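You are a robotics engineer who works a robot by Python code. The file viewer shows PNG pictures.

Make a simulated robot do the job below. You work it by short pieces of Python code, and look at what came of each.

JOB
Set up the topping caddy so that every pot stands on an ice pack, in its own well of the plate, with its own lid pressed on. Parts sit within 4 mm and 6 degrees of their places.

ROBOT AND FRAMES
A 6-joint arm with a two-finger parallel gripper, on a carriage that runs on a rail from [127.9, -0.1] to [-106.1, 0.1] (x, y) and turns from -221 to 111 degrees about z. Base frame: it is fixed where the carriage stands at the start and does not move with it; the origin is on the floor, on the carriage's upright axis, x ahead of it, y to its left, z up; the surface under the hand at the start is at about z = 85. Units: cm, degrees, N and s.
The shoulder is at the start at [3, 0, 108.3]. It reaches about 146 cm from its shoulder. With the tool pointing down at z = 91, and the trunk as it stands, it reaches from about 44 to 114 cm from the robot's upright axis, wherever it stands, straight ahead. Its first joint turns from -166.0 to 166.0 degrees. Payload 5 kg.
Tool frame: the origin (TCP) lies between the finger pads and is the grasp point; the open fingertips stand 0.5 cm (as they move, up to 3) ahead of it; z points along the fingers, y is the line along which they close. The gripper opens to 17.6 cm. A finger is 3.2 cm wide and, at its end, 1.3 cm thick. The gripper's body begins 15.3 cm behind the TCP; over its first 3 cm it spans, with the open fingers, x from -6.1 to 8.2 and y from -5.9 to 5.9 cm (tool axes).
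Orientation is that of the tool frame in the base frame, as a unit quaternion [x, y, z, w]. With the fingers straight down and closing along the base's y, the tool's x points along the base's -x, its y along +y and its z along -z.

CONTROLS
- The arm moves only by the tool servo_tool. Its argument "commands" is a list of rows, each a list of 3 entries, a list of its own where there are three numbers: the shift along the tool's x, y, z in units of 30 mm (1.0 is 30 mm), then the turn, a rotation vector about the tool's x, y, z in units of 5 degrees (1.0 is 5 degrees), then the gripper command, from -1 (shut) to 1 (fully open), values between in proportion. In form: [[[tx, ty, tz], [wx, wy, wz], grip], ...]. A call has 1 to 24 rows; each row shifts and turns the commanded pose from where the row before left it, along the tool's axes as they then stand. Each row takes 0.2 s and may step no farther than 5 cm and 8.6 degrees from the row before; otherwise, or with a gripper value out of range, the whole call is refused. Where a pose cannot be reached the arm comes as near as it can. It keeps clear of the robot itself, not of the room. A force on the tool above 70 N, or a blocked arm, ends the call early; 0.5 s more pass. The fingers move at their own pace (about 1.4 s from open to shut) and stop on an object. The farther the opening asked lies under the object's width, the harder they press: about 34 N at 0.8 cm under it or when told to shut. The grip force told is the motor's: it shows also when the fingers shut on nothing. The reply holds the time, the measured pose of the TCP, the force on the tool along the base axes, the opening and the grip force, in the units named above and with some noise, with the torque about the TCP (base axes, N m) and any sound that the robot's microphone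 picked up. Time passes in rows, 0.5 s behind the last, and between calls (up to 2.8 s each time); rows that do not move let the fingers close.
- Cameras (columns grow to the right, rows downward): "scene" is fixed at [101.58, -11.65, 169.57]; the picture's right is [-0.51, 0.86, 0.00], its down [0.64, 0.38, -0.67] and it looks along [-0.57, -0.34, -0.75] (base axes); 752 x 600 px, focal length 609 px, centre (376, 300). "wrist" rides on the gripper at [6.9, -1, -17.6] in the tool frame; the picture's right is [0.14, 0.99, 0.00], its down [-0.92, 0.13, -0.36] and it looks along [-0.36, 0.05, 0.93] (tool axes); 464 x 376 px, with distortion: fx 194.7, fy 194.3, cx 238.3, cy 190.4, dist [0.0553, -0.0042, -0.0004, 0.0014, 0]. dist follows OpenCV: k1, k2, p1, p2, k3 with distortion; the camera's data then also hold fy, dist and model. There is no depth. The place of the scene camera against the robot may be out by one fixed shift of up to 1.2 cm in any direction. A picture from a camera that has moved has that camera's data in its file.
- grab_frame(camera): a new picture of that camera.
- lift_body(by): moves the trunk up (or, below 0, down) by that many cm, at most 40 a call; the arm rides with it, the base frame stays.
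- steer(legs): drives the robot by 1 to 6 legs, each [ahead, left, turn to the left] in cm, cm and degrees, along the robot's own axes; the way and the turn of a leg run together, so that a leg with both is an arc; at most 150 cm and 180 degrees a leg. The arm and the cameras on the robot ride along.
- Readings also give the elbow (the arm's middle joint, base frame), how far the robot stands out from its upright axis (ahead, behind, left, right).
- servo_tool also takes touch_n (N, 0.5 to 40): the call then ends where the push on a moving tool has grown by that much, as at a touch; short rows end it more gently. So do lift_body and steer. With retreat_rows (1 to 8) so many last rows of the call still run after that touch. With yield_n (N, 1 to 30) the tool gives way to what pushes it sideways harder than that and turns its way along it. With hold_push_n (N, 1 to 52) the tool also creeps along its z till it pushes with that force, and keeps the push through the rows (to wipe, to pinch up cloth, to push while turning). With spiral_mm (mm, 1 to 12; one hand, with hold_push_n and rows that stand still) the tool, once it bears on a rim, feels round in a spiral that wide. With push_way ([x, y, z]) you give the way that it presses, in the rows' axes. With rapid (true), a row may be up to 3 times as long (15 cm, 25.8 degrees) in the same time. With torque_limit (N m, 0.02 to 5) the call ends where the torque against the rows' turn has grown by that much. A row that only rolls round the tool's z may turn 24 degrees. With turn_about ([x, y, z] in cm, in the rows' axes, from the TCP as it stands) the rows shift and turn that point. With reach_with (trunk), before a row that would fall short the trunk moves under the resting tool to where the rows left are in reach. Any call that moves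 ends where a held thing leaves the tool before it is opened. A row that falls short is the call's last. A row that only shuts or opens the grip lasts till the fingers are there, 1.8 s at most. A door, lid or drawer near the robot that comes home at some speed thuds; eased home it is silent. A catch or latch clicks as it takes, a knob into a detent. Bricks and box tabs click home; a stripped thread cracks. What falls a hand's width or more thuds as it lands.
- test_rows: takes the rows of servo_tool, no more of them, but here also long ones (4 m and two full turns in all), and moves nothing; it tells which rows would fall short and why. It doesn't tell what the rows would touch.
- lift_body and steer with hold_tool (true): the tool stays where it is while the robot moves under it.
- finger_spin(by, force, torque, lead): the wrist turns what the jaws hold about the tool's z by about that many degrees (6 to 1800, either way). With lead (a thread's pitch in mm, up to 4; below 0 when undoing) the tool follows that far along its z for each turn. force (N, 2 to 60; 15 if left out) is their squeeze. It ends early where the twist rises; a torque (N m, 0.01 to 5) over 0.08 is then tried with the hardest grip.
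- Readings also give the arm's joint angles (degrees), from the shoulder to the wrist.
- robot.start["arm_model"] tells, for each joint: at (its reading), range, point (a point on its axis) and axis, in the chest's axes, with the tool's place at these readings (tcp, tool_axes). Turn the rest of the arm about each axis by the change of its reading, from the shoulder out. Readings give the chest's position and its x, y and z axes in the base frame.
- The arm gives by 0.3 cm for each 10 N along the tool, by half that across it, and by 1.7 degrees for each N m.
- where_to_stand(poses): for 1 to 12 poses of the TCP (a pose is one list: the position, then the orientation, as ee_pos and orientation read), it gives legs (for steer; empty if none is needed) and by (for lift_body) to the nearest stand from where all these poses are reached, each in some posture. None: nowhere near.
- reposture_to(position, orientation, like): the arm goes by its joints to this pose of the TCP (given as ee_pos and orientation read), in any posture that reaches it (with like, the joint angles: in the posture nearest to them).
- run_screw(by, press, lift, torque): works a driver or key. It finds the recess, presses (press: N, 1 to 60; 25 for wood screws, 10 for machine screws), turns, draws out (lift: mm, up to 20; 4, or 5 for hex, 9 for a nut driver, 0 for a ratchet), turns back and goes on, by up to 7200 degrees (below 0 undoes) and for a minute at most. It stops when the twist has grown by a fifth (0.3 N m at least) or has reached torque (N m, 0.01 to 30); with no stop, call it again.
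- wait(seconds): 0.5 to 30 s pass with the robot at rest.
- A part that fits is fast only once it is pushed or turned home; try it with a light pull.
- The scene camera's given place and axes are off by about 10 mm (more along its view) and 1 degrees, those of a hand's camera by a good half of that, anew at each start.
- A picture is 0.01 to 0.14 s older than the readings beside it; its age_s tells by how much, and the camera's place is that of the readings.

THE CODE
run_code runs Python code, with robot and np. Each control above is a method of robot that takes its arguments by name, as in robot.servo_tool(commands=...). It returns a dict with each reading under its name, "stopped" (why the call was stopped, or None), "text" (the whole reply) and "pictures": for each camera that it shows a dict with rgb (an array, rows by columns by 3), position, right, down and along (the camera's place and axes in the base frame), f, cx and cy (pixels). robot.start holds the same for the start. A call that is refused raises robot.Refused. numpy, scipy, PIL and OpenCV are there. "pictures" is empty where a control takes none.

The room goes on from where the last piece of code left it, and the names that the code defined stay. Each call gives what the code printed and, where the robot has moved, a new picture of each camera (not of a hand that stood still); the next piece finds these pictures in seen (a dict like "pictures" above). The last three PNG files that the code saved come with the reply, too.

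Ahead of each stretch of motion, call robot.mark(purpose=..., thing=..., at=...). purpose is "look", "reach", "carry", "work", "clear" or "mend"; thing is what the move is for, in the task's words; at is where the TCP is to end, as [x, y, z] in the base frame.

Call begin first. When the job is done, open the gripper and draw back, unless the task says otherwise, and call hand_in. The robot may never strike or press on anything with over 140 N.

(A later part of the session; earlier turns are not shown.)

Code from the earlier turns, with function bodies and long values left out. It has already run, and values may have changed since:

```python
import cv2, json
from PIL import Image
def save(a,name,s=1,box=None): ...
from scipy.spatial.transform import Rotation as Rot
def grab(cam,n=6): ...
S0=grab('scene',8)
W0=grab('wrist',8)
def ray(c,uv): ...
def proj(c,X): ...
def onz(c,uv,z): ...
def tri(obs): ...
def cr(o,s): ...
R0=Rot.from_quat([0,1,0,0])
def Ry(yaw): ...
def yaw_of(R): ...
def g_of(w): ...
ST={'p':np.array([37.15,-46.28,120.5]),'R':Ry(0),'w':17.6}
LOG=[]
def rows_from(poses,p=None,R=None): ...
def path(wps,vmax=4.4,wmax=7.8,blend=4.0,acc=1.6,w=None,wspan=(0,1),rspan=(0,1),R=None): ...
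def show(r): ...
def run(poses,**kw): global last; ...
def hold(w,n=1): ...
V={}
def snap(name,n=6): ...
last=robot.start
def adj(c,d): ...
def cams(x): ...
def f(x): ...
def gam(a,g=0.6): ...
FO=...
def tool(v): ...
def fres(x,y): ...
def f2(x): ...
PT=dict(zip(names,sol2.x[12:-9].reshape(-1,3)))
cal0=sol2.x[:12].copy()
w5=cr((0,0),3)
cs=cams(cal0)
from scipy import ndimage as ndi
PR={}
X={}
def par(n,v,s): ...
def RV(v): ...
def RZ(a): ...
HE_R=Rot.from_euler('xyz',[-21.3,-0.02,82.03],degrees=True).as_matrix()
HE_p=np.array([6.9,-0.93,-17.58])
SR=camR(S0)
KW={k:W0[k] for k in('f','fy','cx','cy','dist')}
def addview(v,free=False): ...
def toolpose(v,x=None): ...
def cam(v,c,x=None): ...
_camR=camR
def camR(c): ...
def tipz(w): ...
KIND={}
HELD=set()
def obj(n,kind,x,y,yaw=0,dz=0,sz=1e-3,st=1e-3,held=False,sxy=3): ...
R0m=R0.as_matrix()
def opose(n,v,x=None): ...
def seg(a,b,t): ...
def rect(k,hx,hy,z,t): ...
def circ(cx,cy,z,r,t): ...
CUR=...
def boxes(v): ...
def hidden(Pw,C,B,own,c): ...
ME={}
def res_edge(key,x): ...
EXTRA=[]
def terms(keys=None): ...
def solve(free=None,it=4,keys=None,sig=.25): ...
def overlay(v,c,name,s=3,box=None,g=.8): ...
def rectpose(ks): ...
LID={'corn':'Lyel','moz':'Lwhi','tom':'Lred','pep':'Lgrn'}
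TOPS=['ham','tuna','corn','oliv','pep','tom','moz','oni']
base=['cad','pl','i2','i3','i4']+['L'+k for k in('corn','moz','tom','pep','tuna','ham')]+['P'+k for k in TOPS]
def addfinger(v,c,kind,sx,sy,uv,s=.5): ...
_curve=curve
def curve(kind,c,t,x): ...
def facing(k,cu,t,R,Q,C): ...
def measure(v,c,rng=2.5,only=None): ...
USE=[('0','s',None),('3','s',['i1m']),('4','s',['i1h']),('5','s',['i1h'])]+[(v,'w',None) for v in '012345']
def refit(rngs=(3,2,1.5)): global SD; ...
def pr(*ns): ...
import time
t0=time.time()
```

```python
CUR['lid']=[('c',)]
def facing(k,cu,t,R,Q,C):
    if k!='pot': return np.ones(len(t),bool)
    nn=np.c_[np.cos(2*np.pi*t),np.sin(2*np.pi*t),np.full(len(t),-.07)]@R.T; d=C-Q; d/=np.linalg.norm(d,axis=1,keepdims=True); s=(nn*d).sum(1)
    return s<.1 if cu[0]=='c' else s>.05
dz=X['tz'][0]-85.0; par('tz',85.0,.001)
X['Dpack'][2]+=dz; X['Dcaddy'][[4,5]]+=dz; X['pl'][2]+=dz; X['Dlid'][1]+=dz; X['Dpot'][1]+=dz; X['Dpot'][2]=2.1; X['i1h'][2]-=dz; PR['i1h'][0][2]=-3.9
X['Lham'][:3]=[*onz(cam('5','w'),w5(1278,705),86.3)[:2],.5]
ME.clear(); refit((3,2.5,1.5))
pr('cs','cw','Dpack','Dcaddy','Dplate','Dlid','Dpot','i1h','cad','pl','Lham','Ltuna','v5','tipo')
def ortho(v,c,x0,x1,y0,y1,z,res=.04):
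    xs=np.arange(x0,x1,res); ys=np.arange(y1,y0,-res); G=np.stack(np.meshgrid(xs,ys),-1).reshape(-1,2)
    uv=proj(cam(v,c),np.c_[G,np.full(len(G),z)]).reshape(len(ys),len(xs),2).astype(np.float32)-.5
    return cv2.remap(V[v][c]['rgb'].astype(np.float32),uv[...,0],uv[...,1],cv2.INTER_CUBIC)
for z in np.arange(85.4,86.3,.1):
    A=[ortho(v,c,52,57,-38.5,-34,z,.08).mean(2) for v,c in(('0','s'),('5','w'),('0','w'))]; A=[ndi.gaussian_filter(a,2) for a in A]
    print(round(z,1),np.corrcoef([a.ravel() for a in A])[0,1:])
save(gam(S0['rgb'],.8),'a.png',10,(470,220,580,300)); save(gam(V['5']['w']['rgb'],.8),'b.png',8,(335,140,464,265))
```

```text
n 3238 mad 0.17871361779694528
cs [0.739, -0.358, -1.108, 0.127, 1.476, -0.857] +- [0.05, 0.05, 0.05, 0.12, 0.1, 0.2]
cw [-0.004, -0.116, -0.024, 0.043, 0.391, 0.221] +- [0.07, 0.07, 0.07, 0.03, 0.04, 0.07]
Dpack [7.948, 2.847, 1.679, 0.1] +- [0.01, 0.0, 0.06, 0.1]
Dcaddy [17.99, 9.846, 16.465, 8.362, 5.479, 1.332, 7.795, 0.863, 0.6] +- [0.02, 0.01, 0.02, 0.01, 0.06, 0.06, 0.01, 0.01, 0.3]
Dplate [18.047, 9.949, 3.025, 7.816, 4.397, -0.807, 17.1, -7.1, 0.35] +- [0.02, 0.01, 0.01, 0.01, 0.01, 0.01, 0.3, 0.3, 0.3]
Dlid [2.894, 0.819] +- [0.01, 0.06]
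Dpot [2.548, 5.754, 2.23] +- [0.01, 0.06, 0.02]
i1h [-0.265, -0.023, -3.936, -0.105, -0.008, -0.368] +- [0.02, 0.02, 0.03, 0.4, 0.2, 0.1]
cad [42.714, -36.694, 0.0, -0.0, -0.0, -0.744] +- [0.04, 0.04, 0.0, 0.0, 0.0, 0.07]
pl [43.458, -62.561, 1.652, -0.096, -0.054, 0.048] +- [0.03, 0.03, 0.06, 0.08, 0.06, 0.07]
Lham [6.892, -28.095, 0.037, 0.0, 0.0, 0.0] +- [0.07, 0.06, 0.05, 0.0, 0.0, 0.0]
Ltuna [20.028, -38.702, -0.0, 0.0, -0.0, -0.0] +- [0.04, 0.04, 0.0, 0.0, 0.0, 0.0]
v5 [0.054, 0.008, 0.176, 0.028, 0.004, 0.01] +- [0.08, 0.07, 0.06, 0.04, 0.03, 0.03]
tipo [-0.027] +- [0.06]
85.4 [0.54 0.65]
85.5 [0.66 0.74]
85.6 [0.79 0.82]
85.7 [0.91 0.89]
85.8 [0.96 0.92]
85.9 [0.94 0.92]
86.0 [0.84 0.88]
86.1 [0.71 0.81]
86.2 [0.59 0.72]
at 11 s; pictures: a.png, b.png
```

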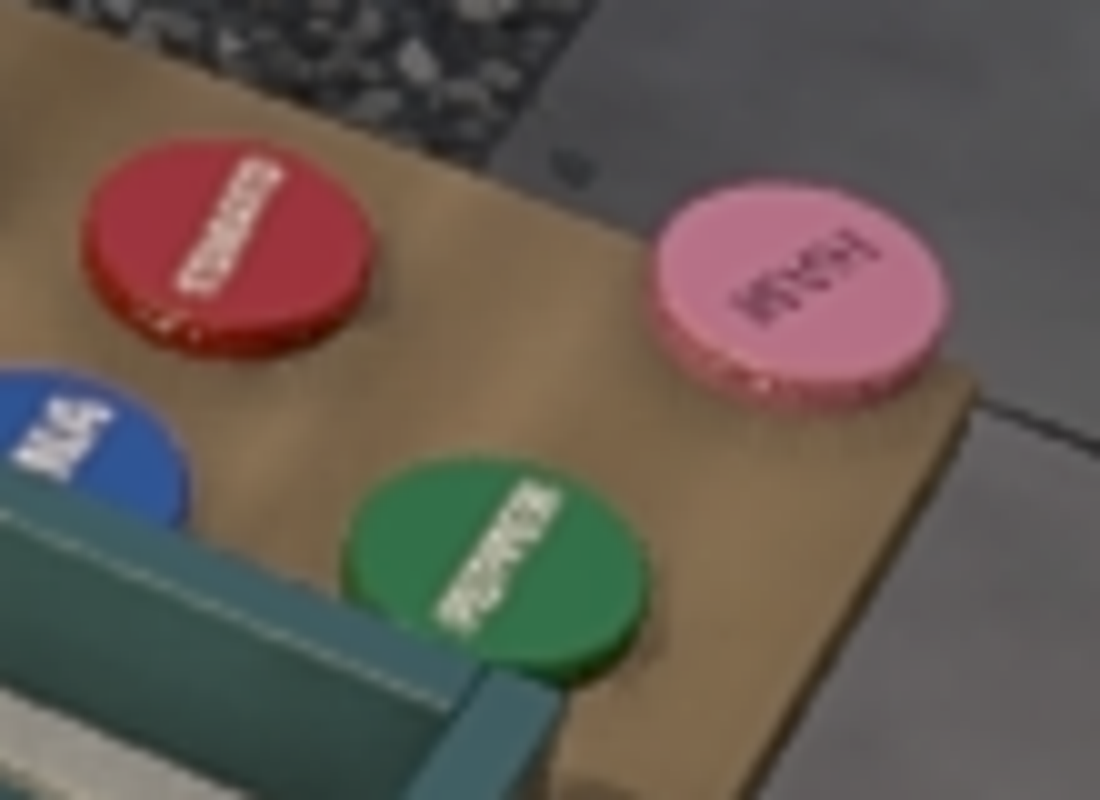

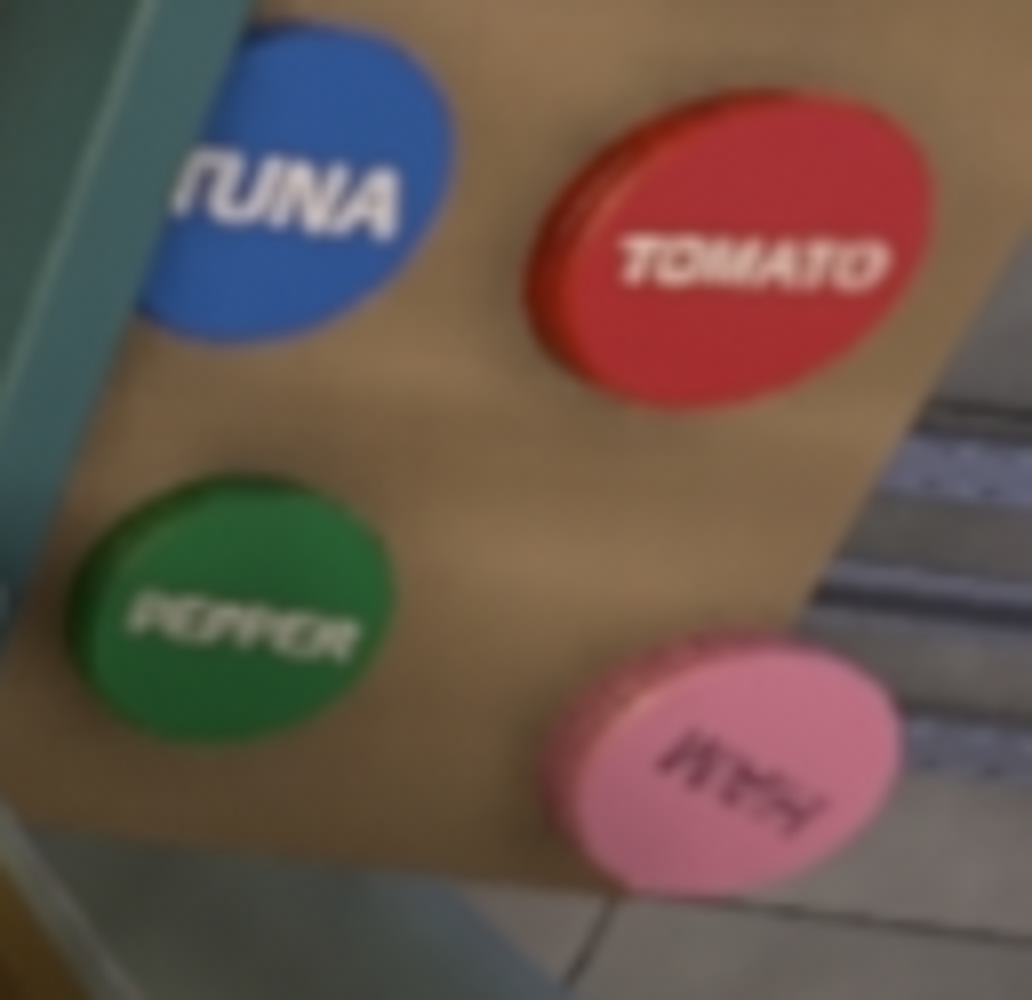

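```python
def yawM(M): return np.degrees(np.arctan2(M[1,0]-M[0,1],M[0,0]+M[1,1]))
def cadpt(x,y,z=0,n='cad'):
    p,R=opose(n,None); return p+R@np.array([x,y,z])
def target_for(h,v,xy,yaw=None):
    """commanded pose that brings held object h (seen in view v) to xy (and yaw)"""
    p,R=opose(h,v); pc=V[v]['cmd']['p']; Rc=V[v]['cmd']['R']; dy=0 if yaw is None else (yaw-yawM(R)+90)%180-90
    off=RZ(dy)@(p-pc); return np.array(xy[:2])-off[:2],yaw_of(Rc)+dy,off[2]
def slot(i): return cadpt((i-1.5)*X['Dcaddy'][6],0)
xy,yw,oz=target_for('i1h','5',slot(1),X['cad'][5]+90); print(xy,yw,oz)
robot.mark(purpose='carry',thing='ice pack',at=[*xy,85.8-oz])
r=run(path([[*xy,95.2]],R=Ry(yw),acc=.8)+[(np.array([*xy,z]),Ry(yw),4.7) for z in(93.7,92.2,91.,90.4,90.0,89.7,89.5)],touch_n=4)
print(r['text'])
w,s=snap('6'); save(gam(w['rgb'],.8),'a.png',3); save(gam(s['rgb'],.8),'b.png',6,(350,240,530,410))
```

```text
[ 38.74 -36.4 ] 89.40101283825867 -3.9388145147597697
t 14.1 pos [38.8, -36.3, 89.96] err [0.06 0.1  0.46] rot err [ 0.08 -0.08 -0.05] yaw 89.35 F [0.5, 0.3, -2.0] M [-0.01, 0.0, 0.02] w 5.8 33.9 stop stopped in row 9: the force on the tool changed by as much as was asked; the commanded pose now lies on the row's line, as far along as the tool got
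    {"joints allow a turn about the tool's z of": [300.0, -30.0], 'stopped in row 9': "the force on the tool changed by as much as was asked; the commanded pose now lies on the row's line, as far along as the tool got"}
t: 14.1
ee_pos: [38.8, -36.3, 89.96]
orientation: [-0.703, 0.711, 0.0, 0.001]
wrist_force: [0.5, 0.3, -2.0]
moment: [-0.01, 0.0, 0.02]
grip_width: 5.8
grip_force: 33.9
joint angles: [45.6, 23.9, 0.0, 135.9, 0.3, 20.2, -135.3]
elbow: [24.18, -21.9, 165.89]
joints allow a turn about the tool's z of: [300.0, -30.0]
trunk travel left (down, up): [-5.0, 30.0]
robot x, y, heading: [-0.22, 0.11, -0.4]
stands out: [151.0, 129.1, 32.9, 45.3]
chest position: [-0.04, 0.08, 108.25]
chest axes: [[1.0, 0.0, 0.0], [0.0, 1.0, 0.0], [0.0, 0.0, 1.0]]
stopped in row 9: the force on the tool changed by as much as was asked; the commanded pose now lies on the row's line, as far along as the tool got
at 14 s; pictures: scene, wrist, a.png, b.png
```

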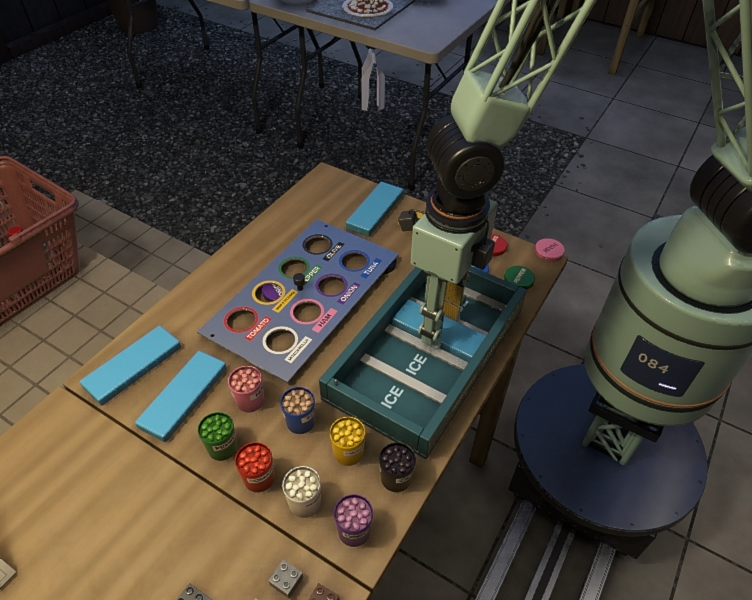

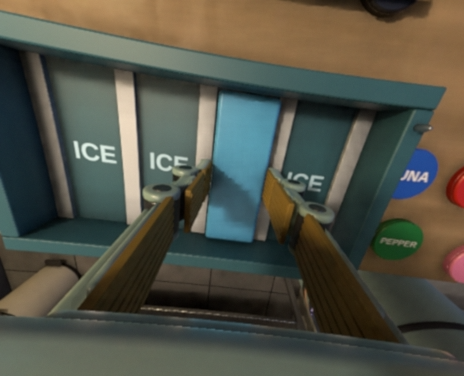

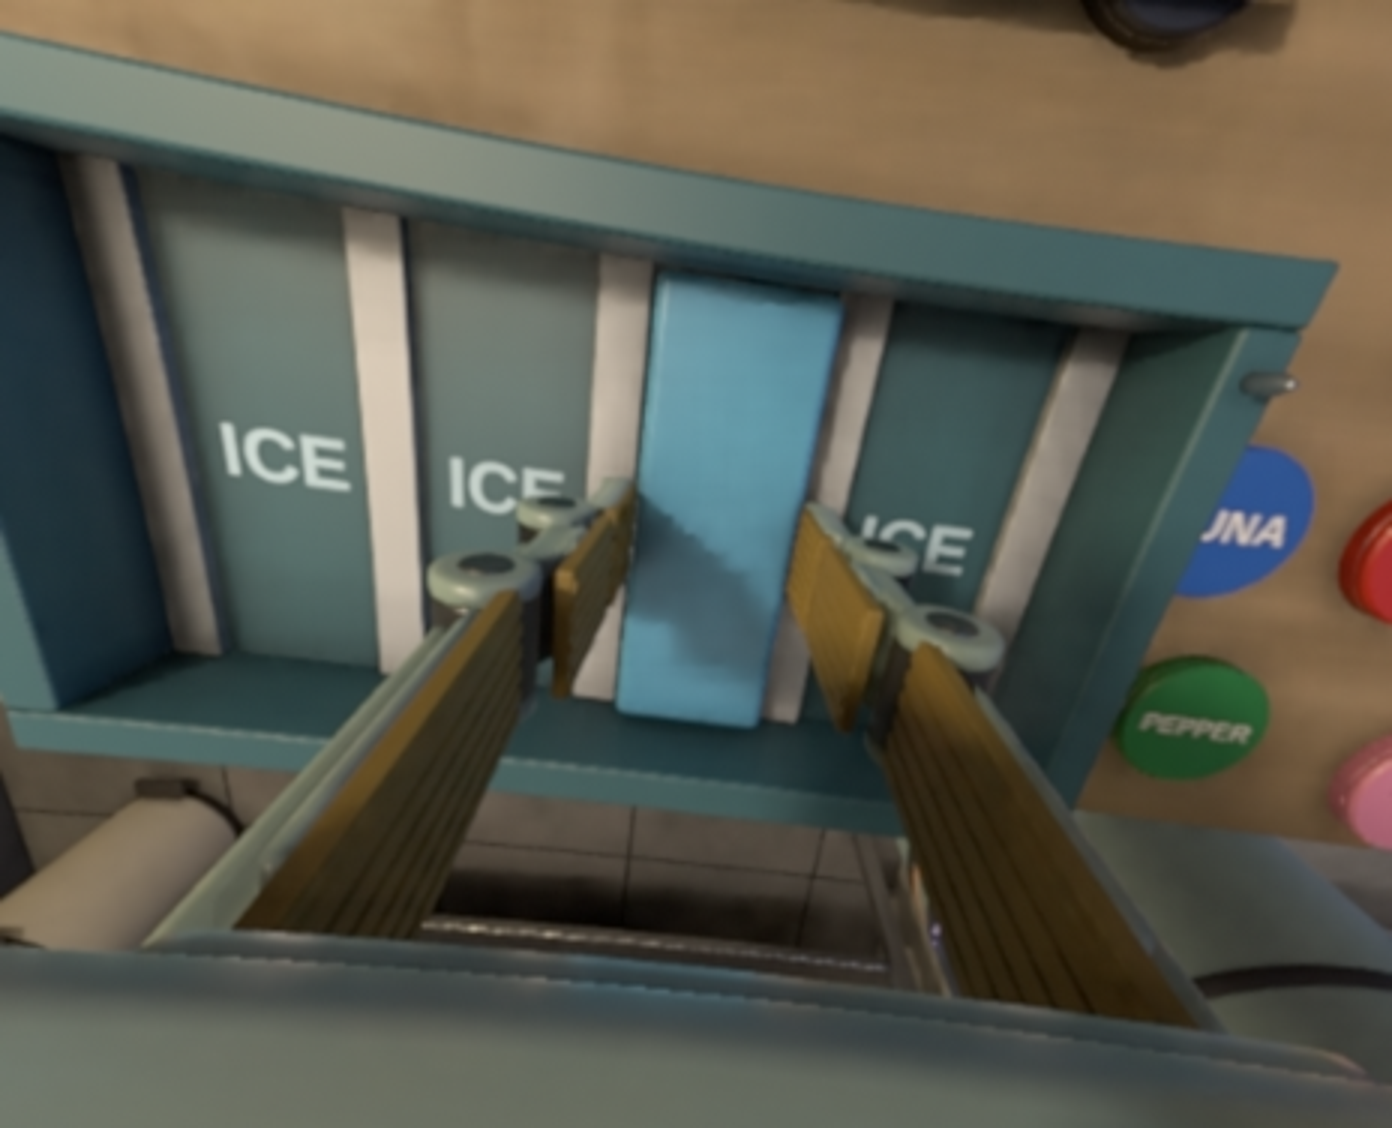

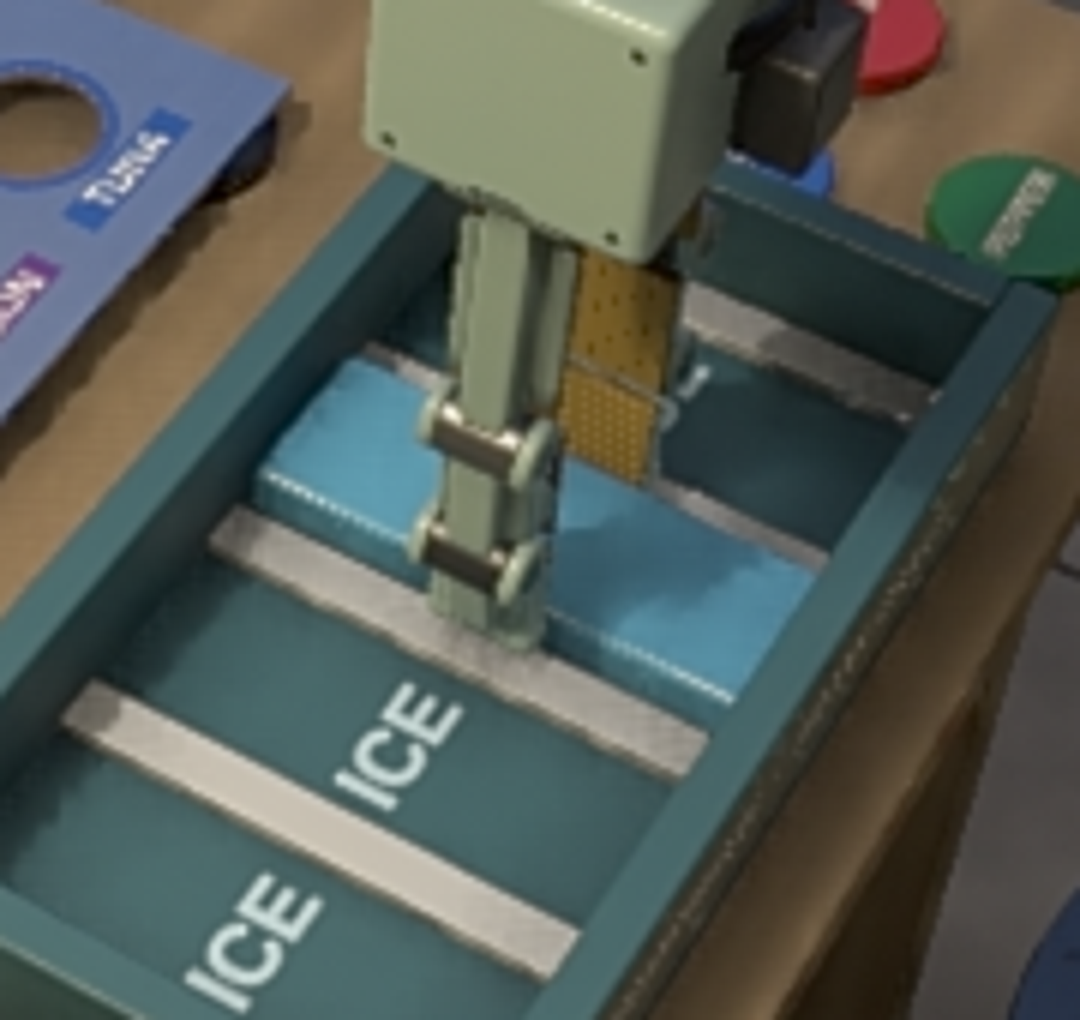

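```python
ST['p'][:2]=xy; V['6']['cmd']['p']=ST['p'].copy()
def run(poses,**kw):
    global last
    for i in range(0,len(poses),24):
        ch=poses[i:i+24]; start=ST['p'].copy()
        r=robot.servo_tool(commands=rows_from(ch),**kw); last=r
        ST['p'],ST['R'],ST['w']=ch[-1][0].copy(),ch[-1][1],ch[-1][2]
        if r['stopped']:
            m=np.array(r['ee_pos']); pts=[start]+[c[0] for c in ch]; best=None
            for k in range(len(ch)):
                a,b=pts[k],pts[k+1]; t=np.clip((m-a)@(b-a)/max((b-a)@(b-a),1e-9),0,1); q=a+t*(b-a); dd=np.linalg.norm(q-m)
                if best is None or dd<best[0]: best=(dd,q,ch[k][1],ch[k][2])
            _,ST['p'],ST['R'],ST['w']=best
        LOG.append(({k:v for k,v in r.items() if k!='pictures'},dict(ST)))
        show(r)
        if r['stopped']: return r
    return r
_show=show
def show(r): _show({k:v for k,v in r.items() if not k.startswith('joints allow') and not k.startswith('stopped in')})
def look(name,objs,new=(),rngs=(4,2.5,1.5),cams_='ws',free=False,sobjs=None,take=True):
    """take pictures, fit this view's pose and the objects in 'new' (all else fixed)"""
    global SD
    if take: snap(name)
    addview(name,free); V[name]['objs']=list(objs)
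    for rg in rngs:
        if 'w' in cams_: measure(name,'w',rg)
        if 's' in cams_ and (new or sobjs): measure(name,'s',rg,list(sobjs or new))
        sdv=solve(['v'+name]+list(new),it=2)
    SD.update(sdv); pr('v'+name,*new)
    bad={k[1:]:(round(float(np.median(np.abs(res_edge(k,X)))),2),len(res_edge(k,X))) for k in ME if k[0]==name}
    print('fit',{k:v for k,v in bad.items() if v[0]>.35 or k[1] in new})
    USE.append((name,'w',None))
    if new or sobjs: USE.append((name,'s',list(sobjs or new)))
world=list(base)
look('6',world+['i1h'],take=False)
p,R=opose('i1h','6'); print('pack',p,yawM(R),'slot',slot(1))
```

```text
v6 [-0.034, -0.004, 0.062, -0.021, -0.008, -0.051] +- [0.06, 0.03, 0.02, 0.01, 0.01, 0.01]
fit {}
pack [ 38.76 -36.63  85.97] 89.07851160822256 slot [ 38.82 -36.64  85.  ]
at 14 s; pictures: none, as the robot has not moved
```

```python
assert np.linalg.norm(p[:2]-slot(1)[:2])<.25 and p[2]<86.15
robot.mark(purpose='clear',thing='ice pack',at=[*xy,96])
run(hold(6.5)); snap('7')
q=X['i2']; robot.mark(purpose='reach',thing='ice pack',at=[q[0],q[1],88.85])
ps=path([[*xy,97.5],[q[0],q[1],97.5],[q[0],q[1],91.8]],R=Ry(q[5]),rspan=(.14,.88),w=7.0,wspan=(.2,.6),blend=5)
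print(len(ps)); r=run(ps)
obj('k1','pack',*slot(1)[:2],X['cad'][5]+90,dz=.8,sz=.3,st=1); world.append('k1')
world.remove('i2'); obj('i2b','pack',q[0],q[1],q[5]); world.append('i2b')
look('8',world,['i2b','k1']); pr('i2'); print(slot(1))
overlay('8','w','a.png',2); overlay('8','s','b.png',3,(180,150,590,470))
```

```text
t 14.9 pos [38.81, -36.32, 89.96] err [0.07 0.08 0.  ] rot err [ 0.08 -0.08 -0.05] yaw 89.35 F [0.3, 0.4, 0.3] M [0.0, 0.0, -0.03] w 6.54 0.0 stop None
    {'mean force': [0.13, 0.05, -0.77]}
16
t 18.6 pos [15.05, -64.58, 91.93] err [-0.   -0.04  0.13] rot err [0.11 0.   0.11] yaw 3.78 F [-0.1, -0.3, 0.3] M [-0.11, -0.01, -0.02] w 6.92 0.1 stop None
v8 [-0.074, 0.03, -0.038, 0.109, -0.099, -0.083] +- [0.05, 0.07, 0.04, 0.02, 0.02, 0.02]
i2b [14.994, -64.539, -0.0, 0.0, 0.0, 3.48] +- [0.02, 0.02, 0.0, 0.0, 0.0, 0.12]
k1 [38.592, -36.693, 0.773, -0.175, -0.299, 89.262] +- [0.24, 0.13, 0.29, 0.88, 0.46, 0.71]
fit {('w', 'i2b'): (0.09, 75), ('s', 'k1'): (0.08, 49), ('s', 'i2b'): (0.09, 26)}
i2 [15.054, -64.54, 0.0, 0.0, 0.0, 3.671] +- [0.03, 0.03, 0.0, 0.0, 0.0, 0.11]
[ 38.82 -36.64  85.  ]
at 19 s; pictures: scene, wrist, a.png, b.png
```

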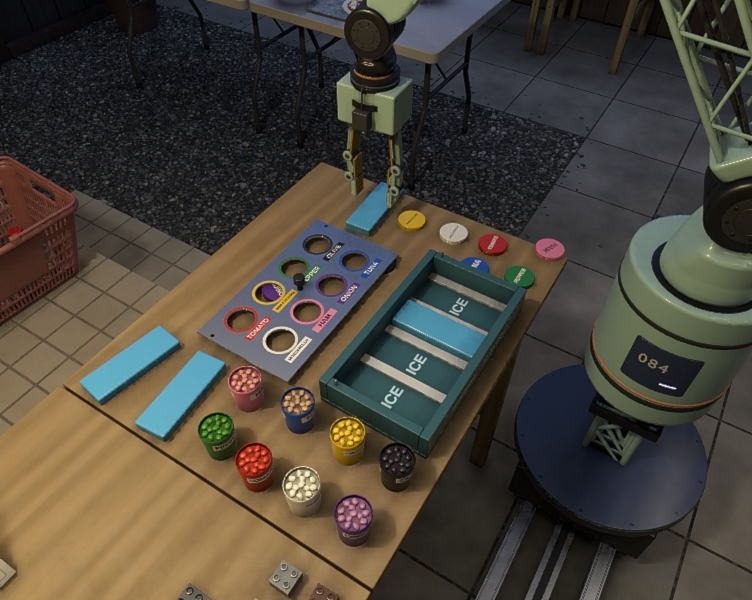

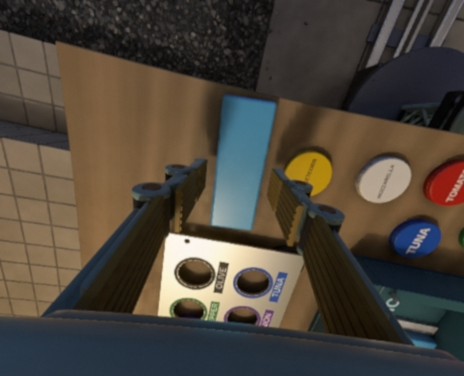

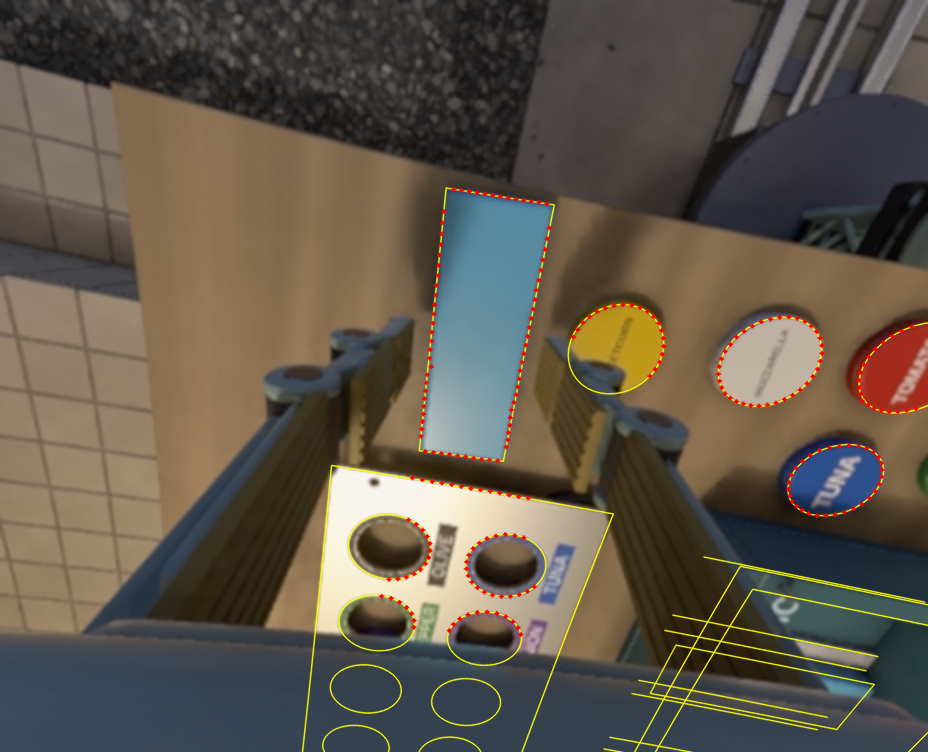

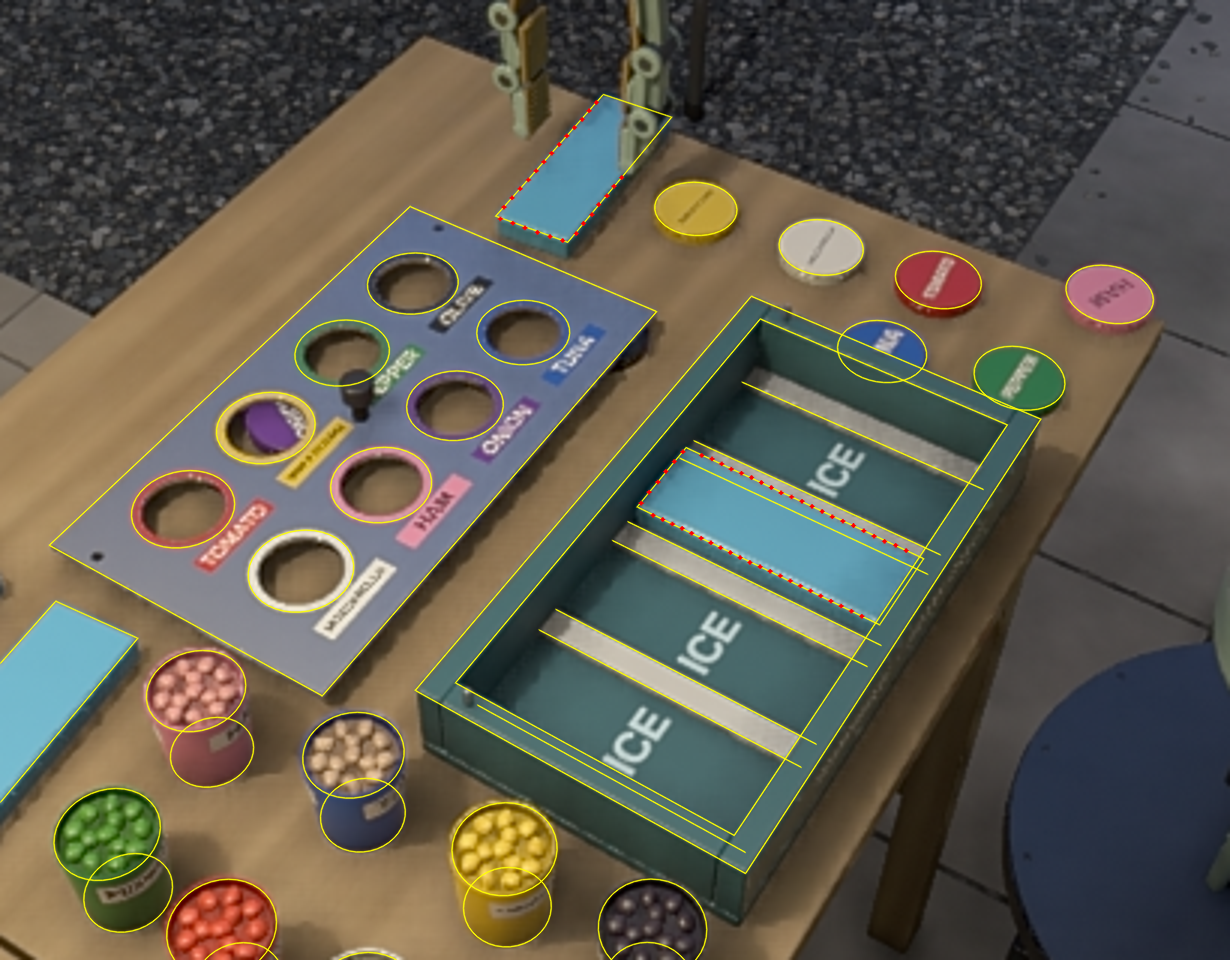

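```python
def heldfrom(n,h,v,sz=.15,st=.7):
    """new held object h from the resting pose of n in view v"""
    p,R=opose(n,v); pt,Rt=toolpose(v); M=Rt@R0m.T; q=M.T@(p-pt); k=KIND[n]
    obj(h,k,q[0],q[1],yawM(M.T@R) if k in('pack','plate') else 0,dz=q[2],sz=sz,st=st,held=True,sxy=.5)
def pack_take(n,h,v,z=88.85):
    q=X[n].copy()
    run(path([[q[0],q[1],z]],R=Ry(q[5]),acc=1.0))
    world.remove(n); obj(n+'c','pack',q[0],q[1],q[5]); look(v,world+[n+'c'],[n+'c'])
    k=[k for k in ME if k[0]==v and k[2]==n+'c']; assert np.abs(X[n+'c']-q).max()<.5 and all(np.median(np.abs(res_edge(a,X)))<.35 for a in k)
    r=run(hold(4.7,2)); assert 5.6<r['grip_width']<6
    heldfrom(n+'c',h,v)
def pack_over(h,i,v,zc=98):
    s=slot(i); yw=X['cad'][5]+90; xy=s[:2]-(RZ(yw)@X[h][:3])[:2]
    robot.mark(purpose='carry',thing='ice pack',at=[*xy,89.8])
    ps=path([[*ST['p'][:2],zc],[*xy,zc],[*xy,95.6]],R=Ry(yw+.15),rspan=(.16,.9),blend=5)
    t=robot.test_rows(commands=rows_from(ps))['text']; assert t=='every row is in reach',t
    run(ps); look(v,world+[h],[h])
    print(target_for(h,v,s,yw),ST['p'],yaw_of(ST['R']))
pack_take('i2b','i2h','9',88.88); pack_over('i2h',0,'10')
overlay('10','w','a.png',2)
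```

```text
t 19.6 pos [14.96, -64.56, 88.92] err [-0.03 -0.02  0.04] rot err [0.  0.  0.3] yaw 3.78 F [0.2, -0.3, -0.2] M [-0.05, -0.04, 0.01] w 6.92 0.0 stop None
v9 [-0.201, 0.069, 0.088, 0.044, -0.041, -0.057] +- [0.05, 0.07, 0.05, 0.02, 0.01, 0.02]
i2bc [14.995, -64.529, -0.0, 0.0, -0.0, 3.475] +- [0.02, 0.02, 0.0, 0.0, 0.0, 0.11]
fit {('w', 'i2bc'): (0.12, 78), ('s', 'i2bc'): (0.07, 25)}
t 20.3 pos [14.96, -64.56, 88.91] err [-0.03 -0.02  0.03] rot err [ 0.    0.   -0.04] yaw 3.44 F [-0.7, 0.5, 1.1] M [0.04, 0.0, 0.0] w 5.82 33.6 stop None
    {'mean force': [-0.15, -0.18, 0.2]}
t 24.0 pos [31.13, -36.65, 95.74] err [ 0.03 -0.12  0.14] rot err [-0.   -0.32  0.03] yaw 89.43 F [-0.6, 0.2, -1.7] M [-0.01, -0.04, 0.01] w 5.82 33.1 stop None
v10 [-0.055, -0.003, 0.058, 0.077, -0.079, -0.112] +- [0.05, 0.03, 0.02, 0.01, 0.01, 0.01]
i2h [-0.022, 0.002, -3.876, -0.04, 0.199, 0.286] +- [0.01, 0.01, 0.02, 0.4, 0.22, 0.11]
fit {('w', 'k1'): (1.39, 32), ('w', 'i2h'): (0.13, 64), ('s', 'i2h'): (0.08, 36)}
(array([ 30.94, -36.38]), np.float64(88.90210024103678), np.float64(-3.963249367499941)) [ 31.1  -36.53  95.6 ] 89.40577156550312
at 24 s; pictures: scene, wrist, a.png
```

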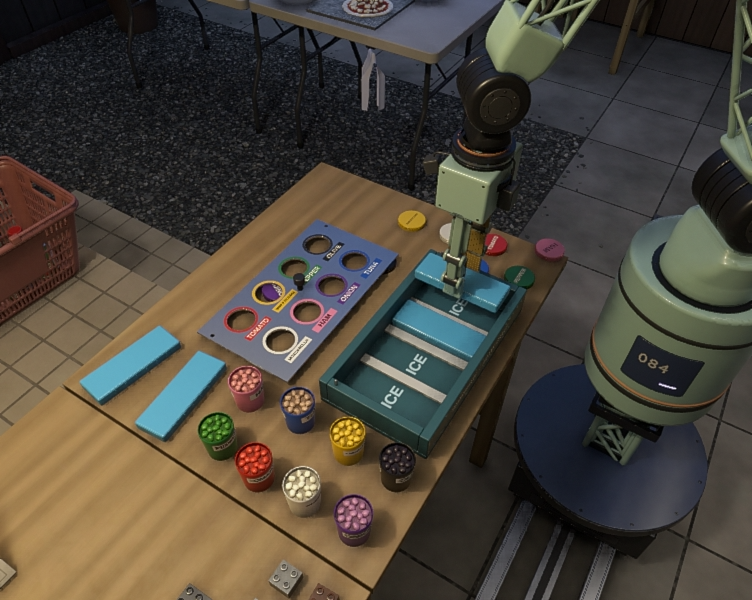

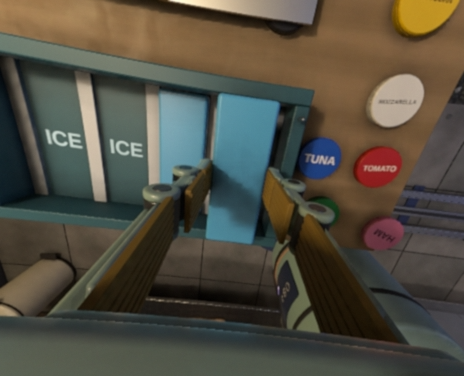

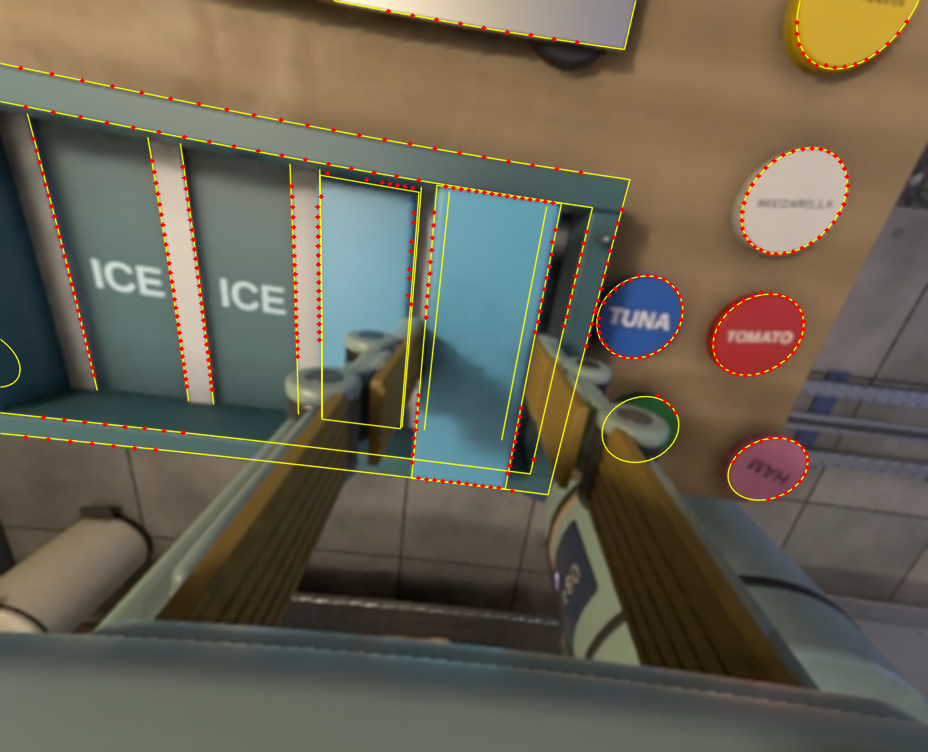

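```python
look('10',world+['i2h'],['i2h','k1'],take=False,sobjs=['i2h']); USE=[u for i,u in enumerate(USE) if u not in USE[:i]]
def pack_down(h,v,i,gap,bias=0):
    xy,yw,oz=target_for(h,v,slot(i)+[bias,0,0],X['cad'][5]+90); zf=85.8-oz+gap; print(xy,yw,zf)
    robot.mark(purpose='carry',thing='ice pack',at=[*xy,zf])
    zs=[95.0,93.6,92.2,91.1,90.5]+[zf+.2,zf]
    return run([(np.array([*xy,z]),Ry(yw),ST['w']) for z in zs],touch_n=3.5)
r=pack_down('i2h','10',0,.22,bias=.03)
look('11',world+['i2h']); p,R=opose('i2h','11'); print('pack',p,yawM(R),'slot',slot(0))
save(gam(V['11']['w']['rgb'],.7),'a.png',5,(170,70,370,270)); save(gam(V['11']['s']['rgb'],.7),'b.png',7,(390,220,540,360))
```

```text
v10 [-0.064, 0.007, 0.055, 0.083, -0.08, -0.11] +- [0.05, 0.03, 0.02, 0.01, 0.01, 0.01]
i2h [-0.022, 0.003, -3.875, -0.047, 0.196, 0.289] +- [0.01, 0.01, 0.02, 0.4, 0.22, 0.11]
k1 [38.706, -36.518, 0.922, -0.58, -0.111, 89.586] +- [0.02, 0.04, 0.03, 0.36, 0.4, 0.25]
fit {('w', 'k1'): (0.5, 39), ('w', 'i2h'): (0.13, 64), ('s', 'i2h'): (0.09, 36)}
[ 30.96 -36.38] 88.90207467645376 89.97963029272316
t 26.2 pos [30.98, -36.4, 92.3] err [ 0.02 -0.02  0.  ] rot err [-0.08 -0.24 -0.2 ] yaw 88.70 F [0.4, 0.4, -0.4] M [-0.01, 0.05, -0.02] w 5.82 33.7 stop stopped in row 4: the force on the tool changed by as much as was asked; the commanded pose now lies on the row's line, as far along as the tool got
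v11 [-0.138, -0.177, -0.003, 0.035, -0.106, 0.011] +- [0.05, 0.02, 0.02, 0.01, 0.01, 0.01]
fit {('w', 'Lcorn'): (0.4, 7), ('w', 'k1'): (0.54, 40)}
pack [ 31.04 -36.53  88.44] 89.11825150347437 slot [ 31.02 -36.54  85.  ]
at 26 s; pictures: scene, wrist, a.png, b.png
```

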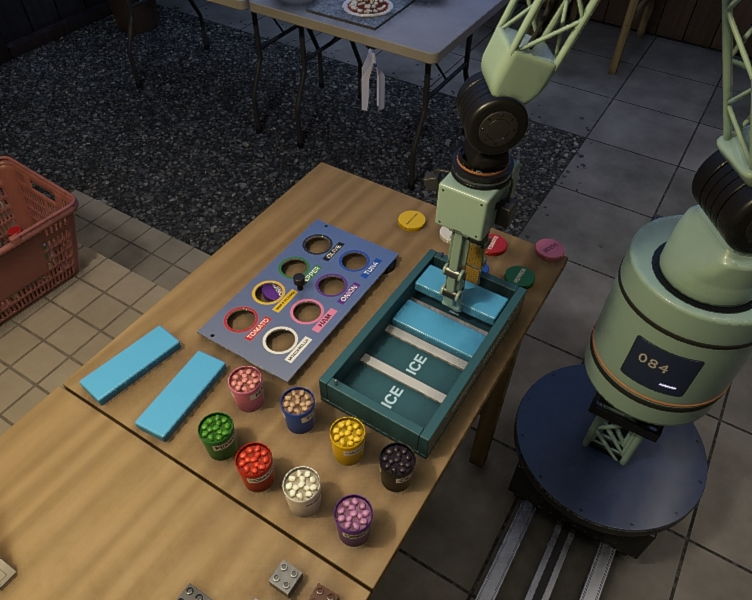

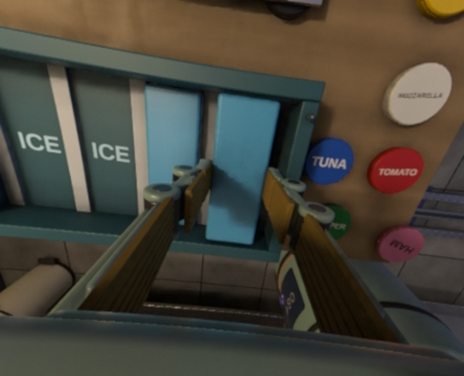

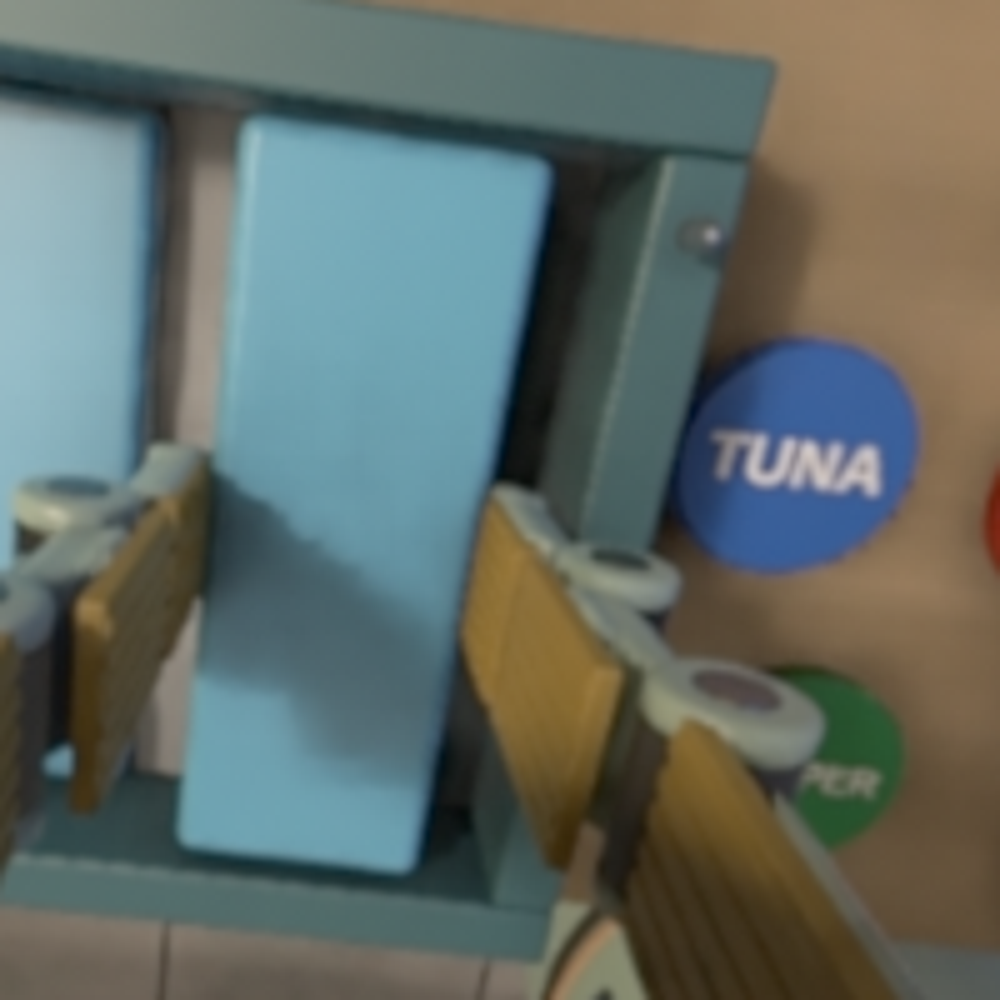

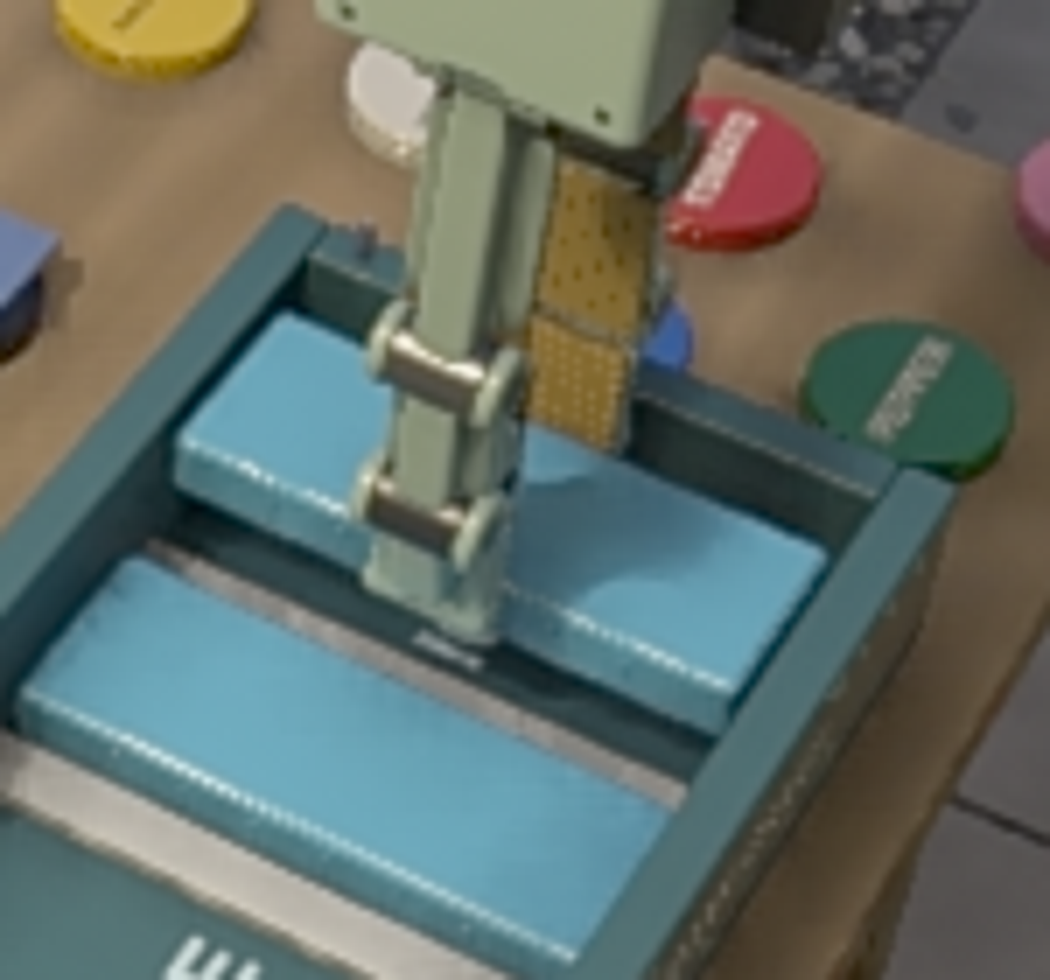

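```python
r=robot.wait(seconds=1.5); print(r['text'])
d=np.abs(V['11']['s']['rgb']-V['10']['s']['rgb']).max(2); save(np.clip(d*8,0,255),'a.png',3,(300,200,560,470))
```

```text
t: 27.7
ee_pos: [30.99, -36.4, 92.29]
orientation: [-0.7, 0.714, -0.002, 0.001]
wrist_force: [-0.5, 0.5, -1.4]
mean force: [0.11, -0.06, -1.48]
moment: [-0.01, 0.0, 0.02]
grip_width: 5.82
grip_force: 33.5
joint angles: [52.5, 19.0, 0.0, 140.8, 0.2, 20.0, -141.6]
elbow: [18.5, -20.4, 168.16]
trunk travel left (down, up): [-5.0, 30.0]
robot x, y, heading: [-0.22, 0.11, -0.4]
stands out: [151.0, 129.1, 32.9, 45.4]
chest position: [-0.04, 0.08, 108.25]
chest axes: [[1.0, 0.0, 0.0], [0.0, 1.0, 0.0], [0.0, 0.0, 1.0]]
at 28 s; pictures: scene, wrist, a.png
```

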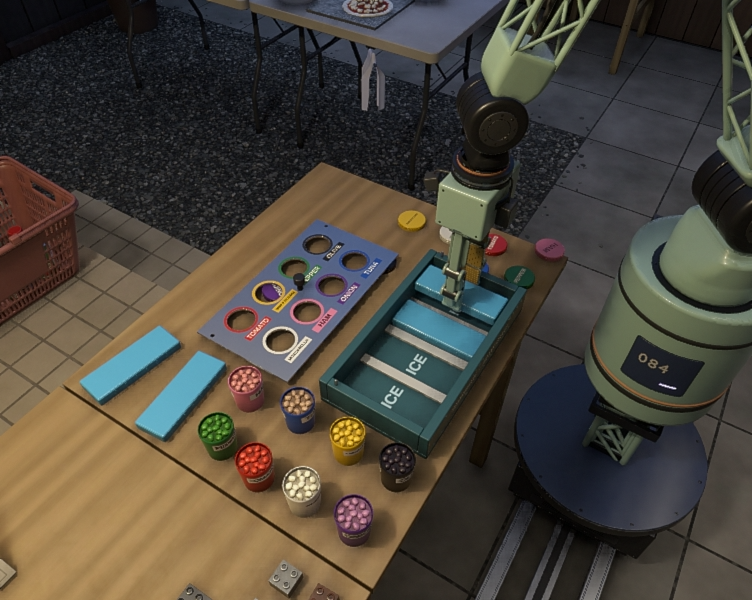

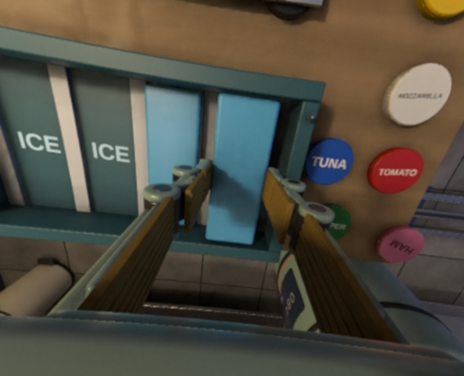

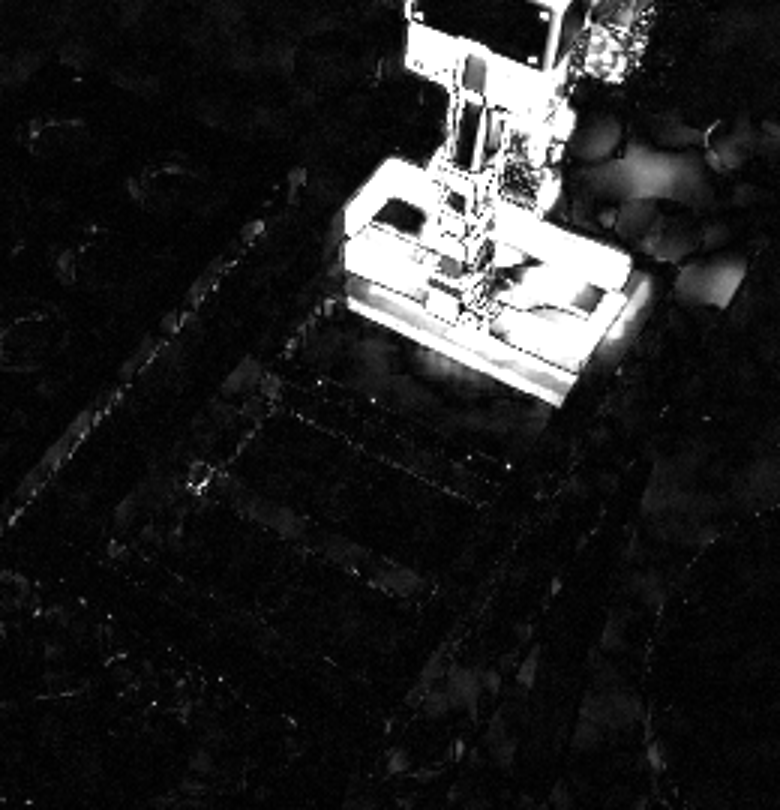

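```python
q=ST['p']-[0,0,.35]
r=run([(q,ST['R'],ST['w'])]*5)
```

```text
t 28.7 pos [31.07, -36.45, 92.21] err [ 0.11 -0.07  0.26] rot err [ 0.    0.16 -0.04] yaw 88.87 F [2.5, 0.5, 4.0] M [0.03, 0.29, -0.02] w 5.82 33.7 stop None
    {'mean force': [2.87, 0.18, 4.51]}
at 29 s; pictures: scene, wrist
```

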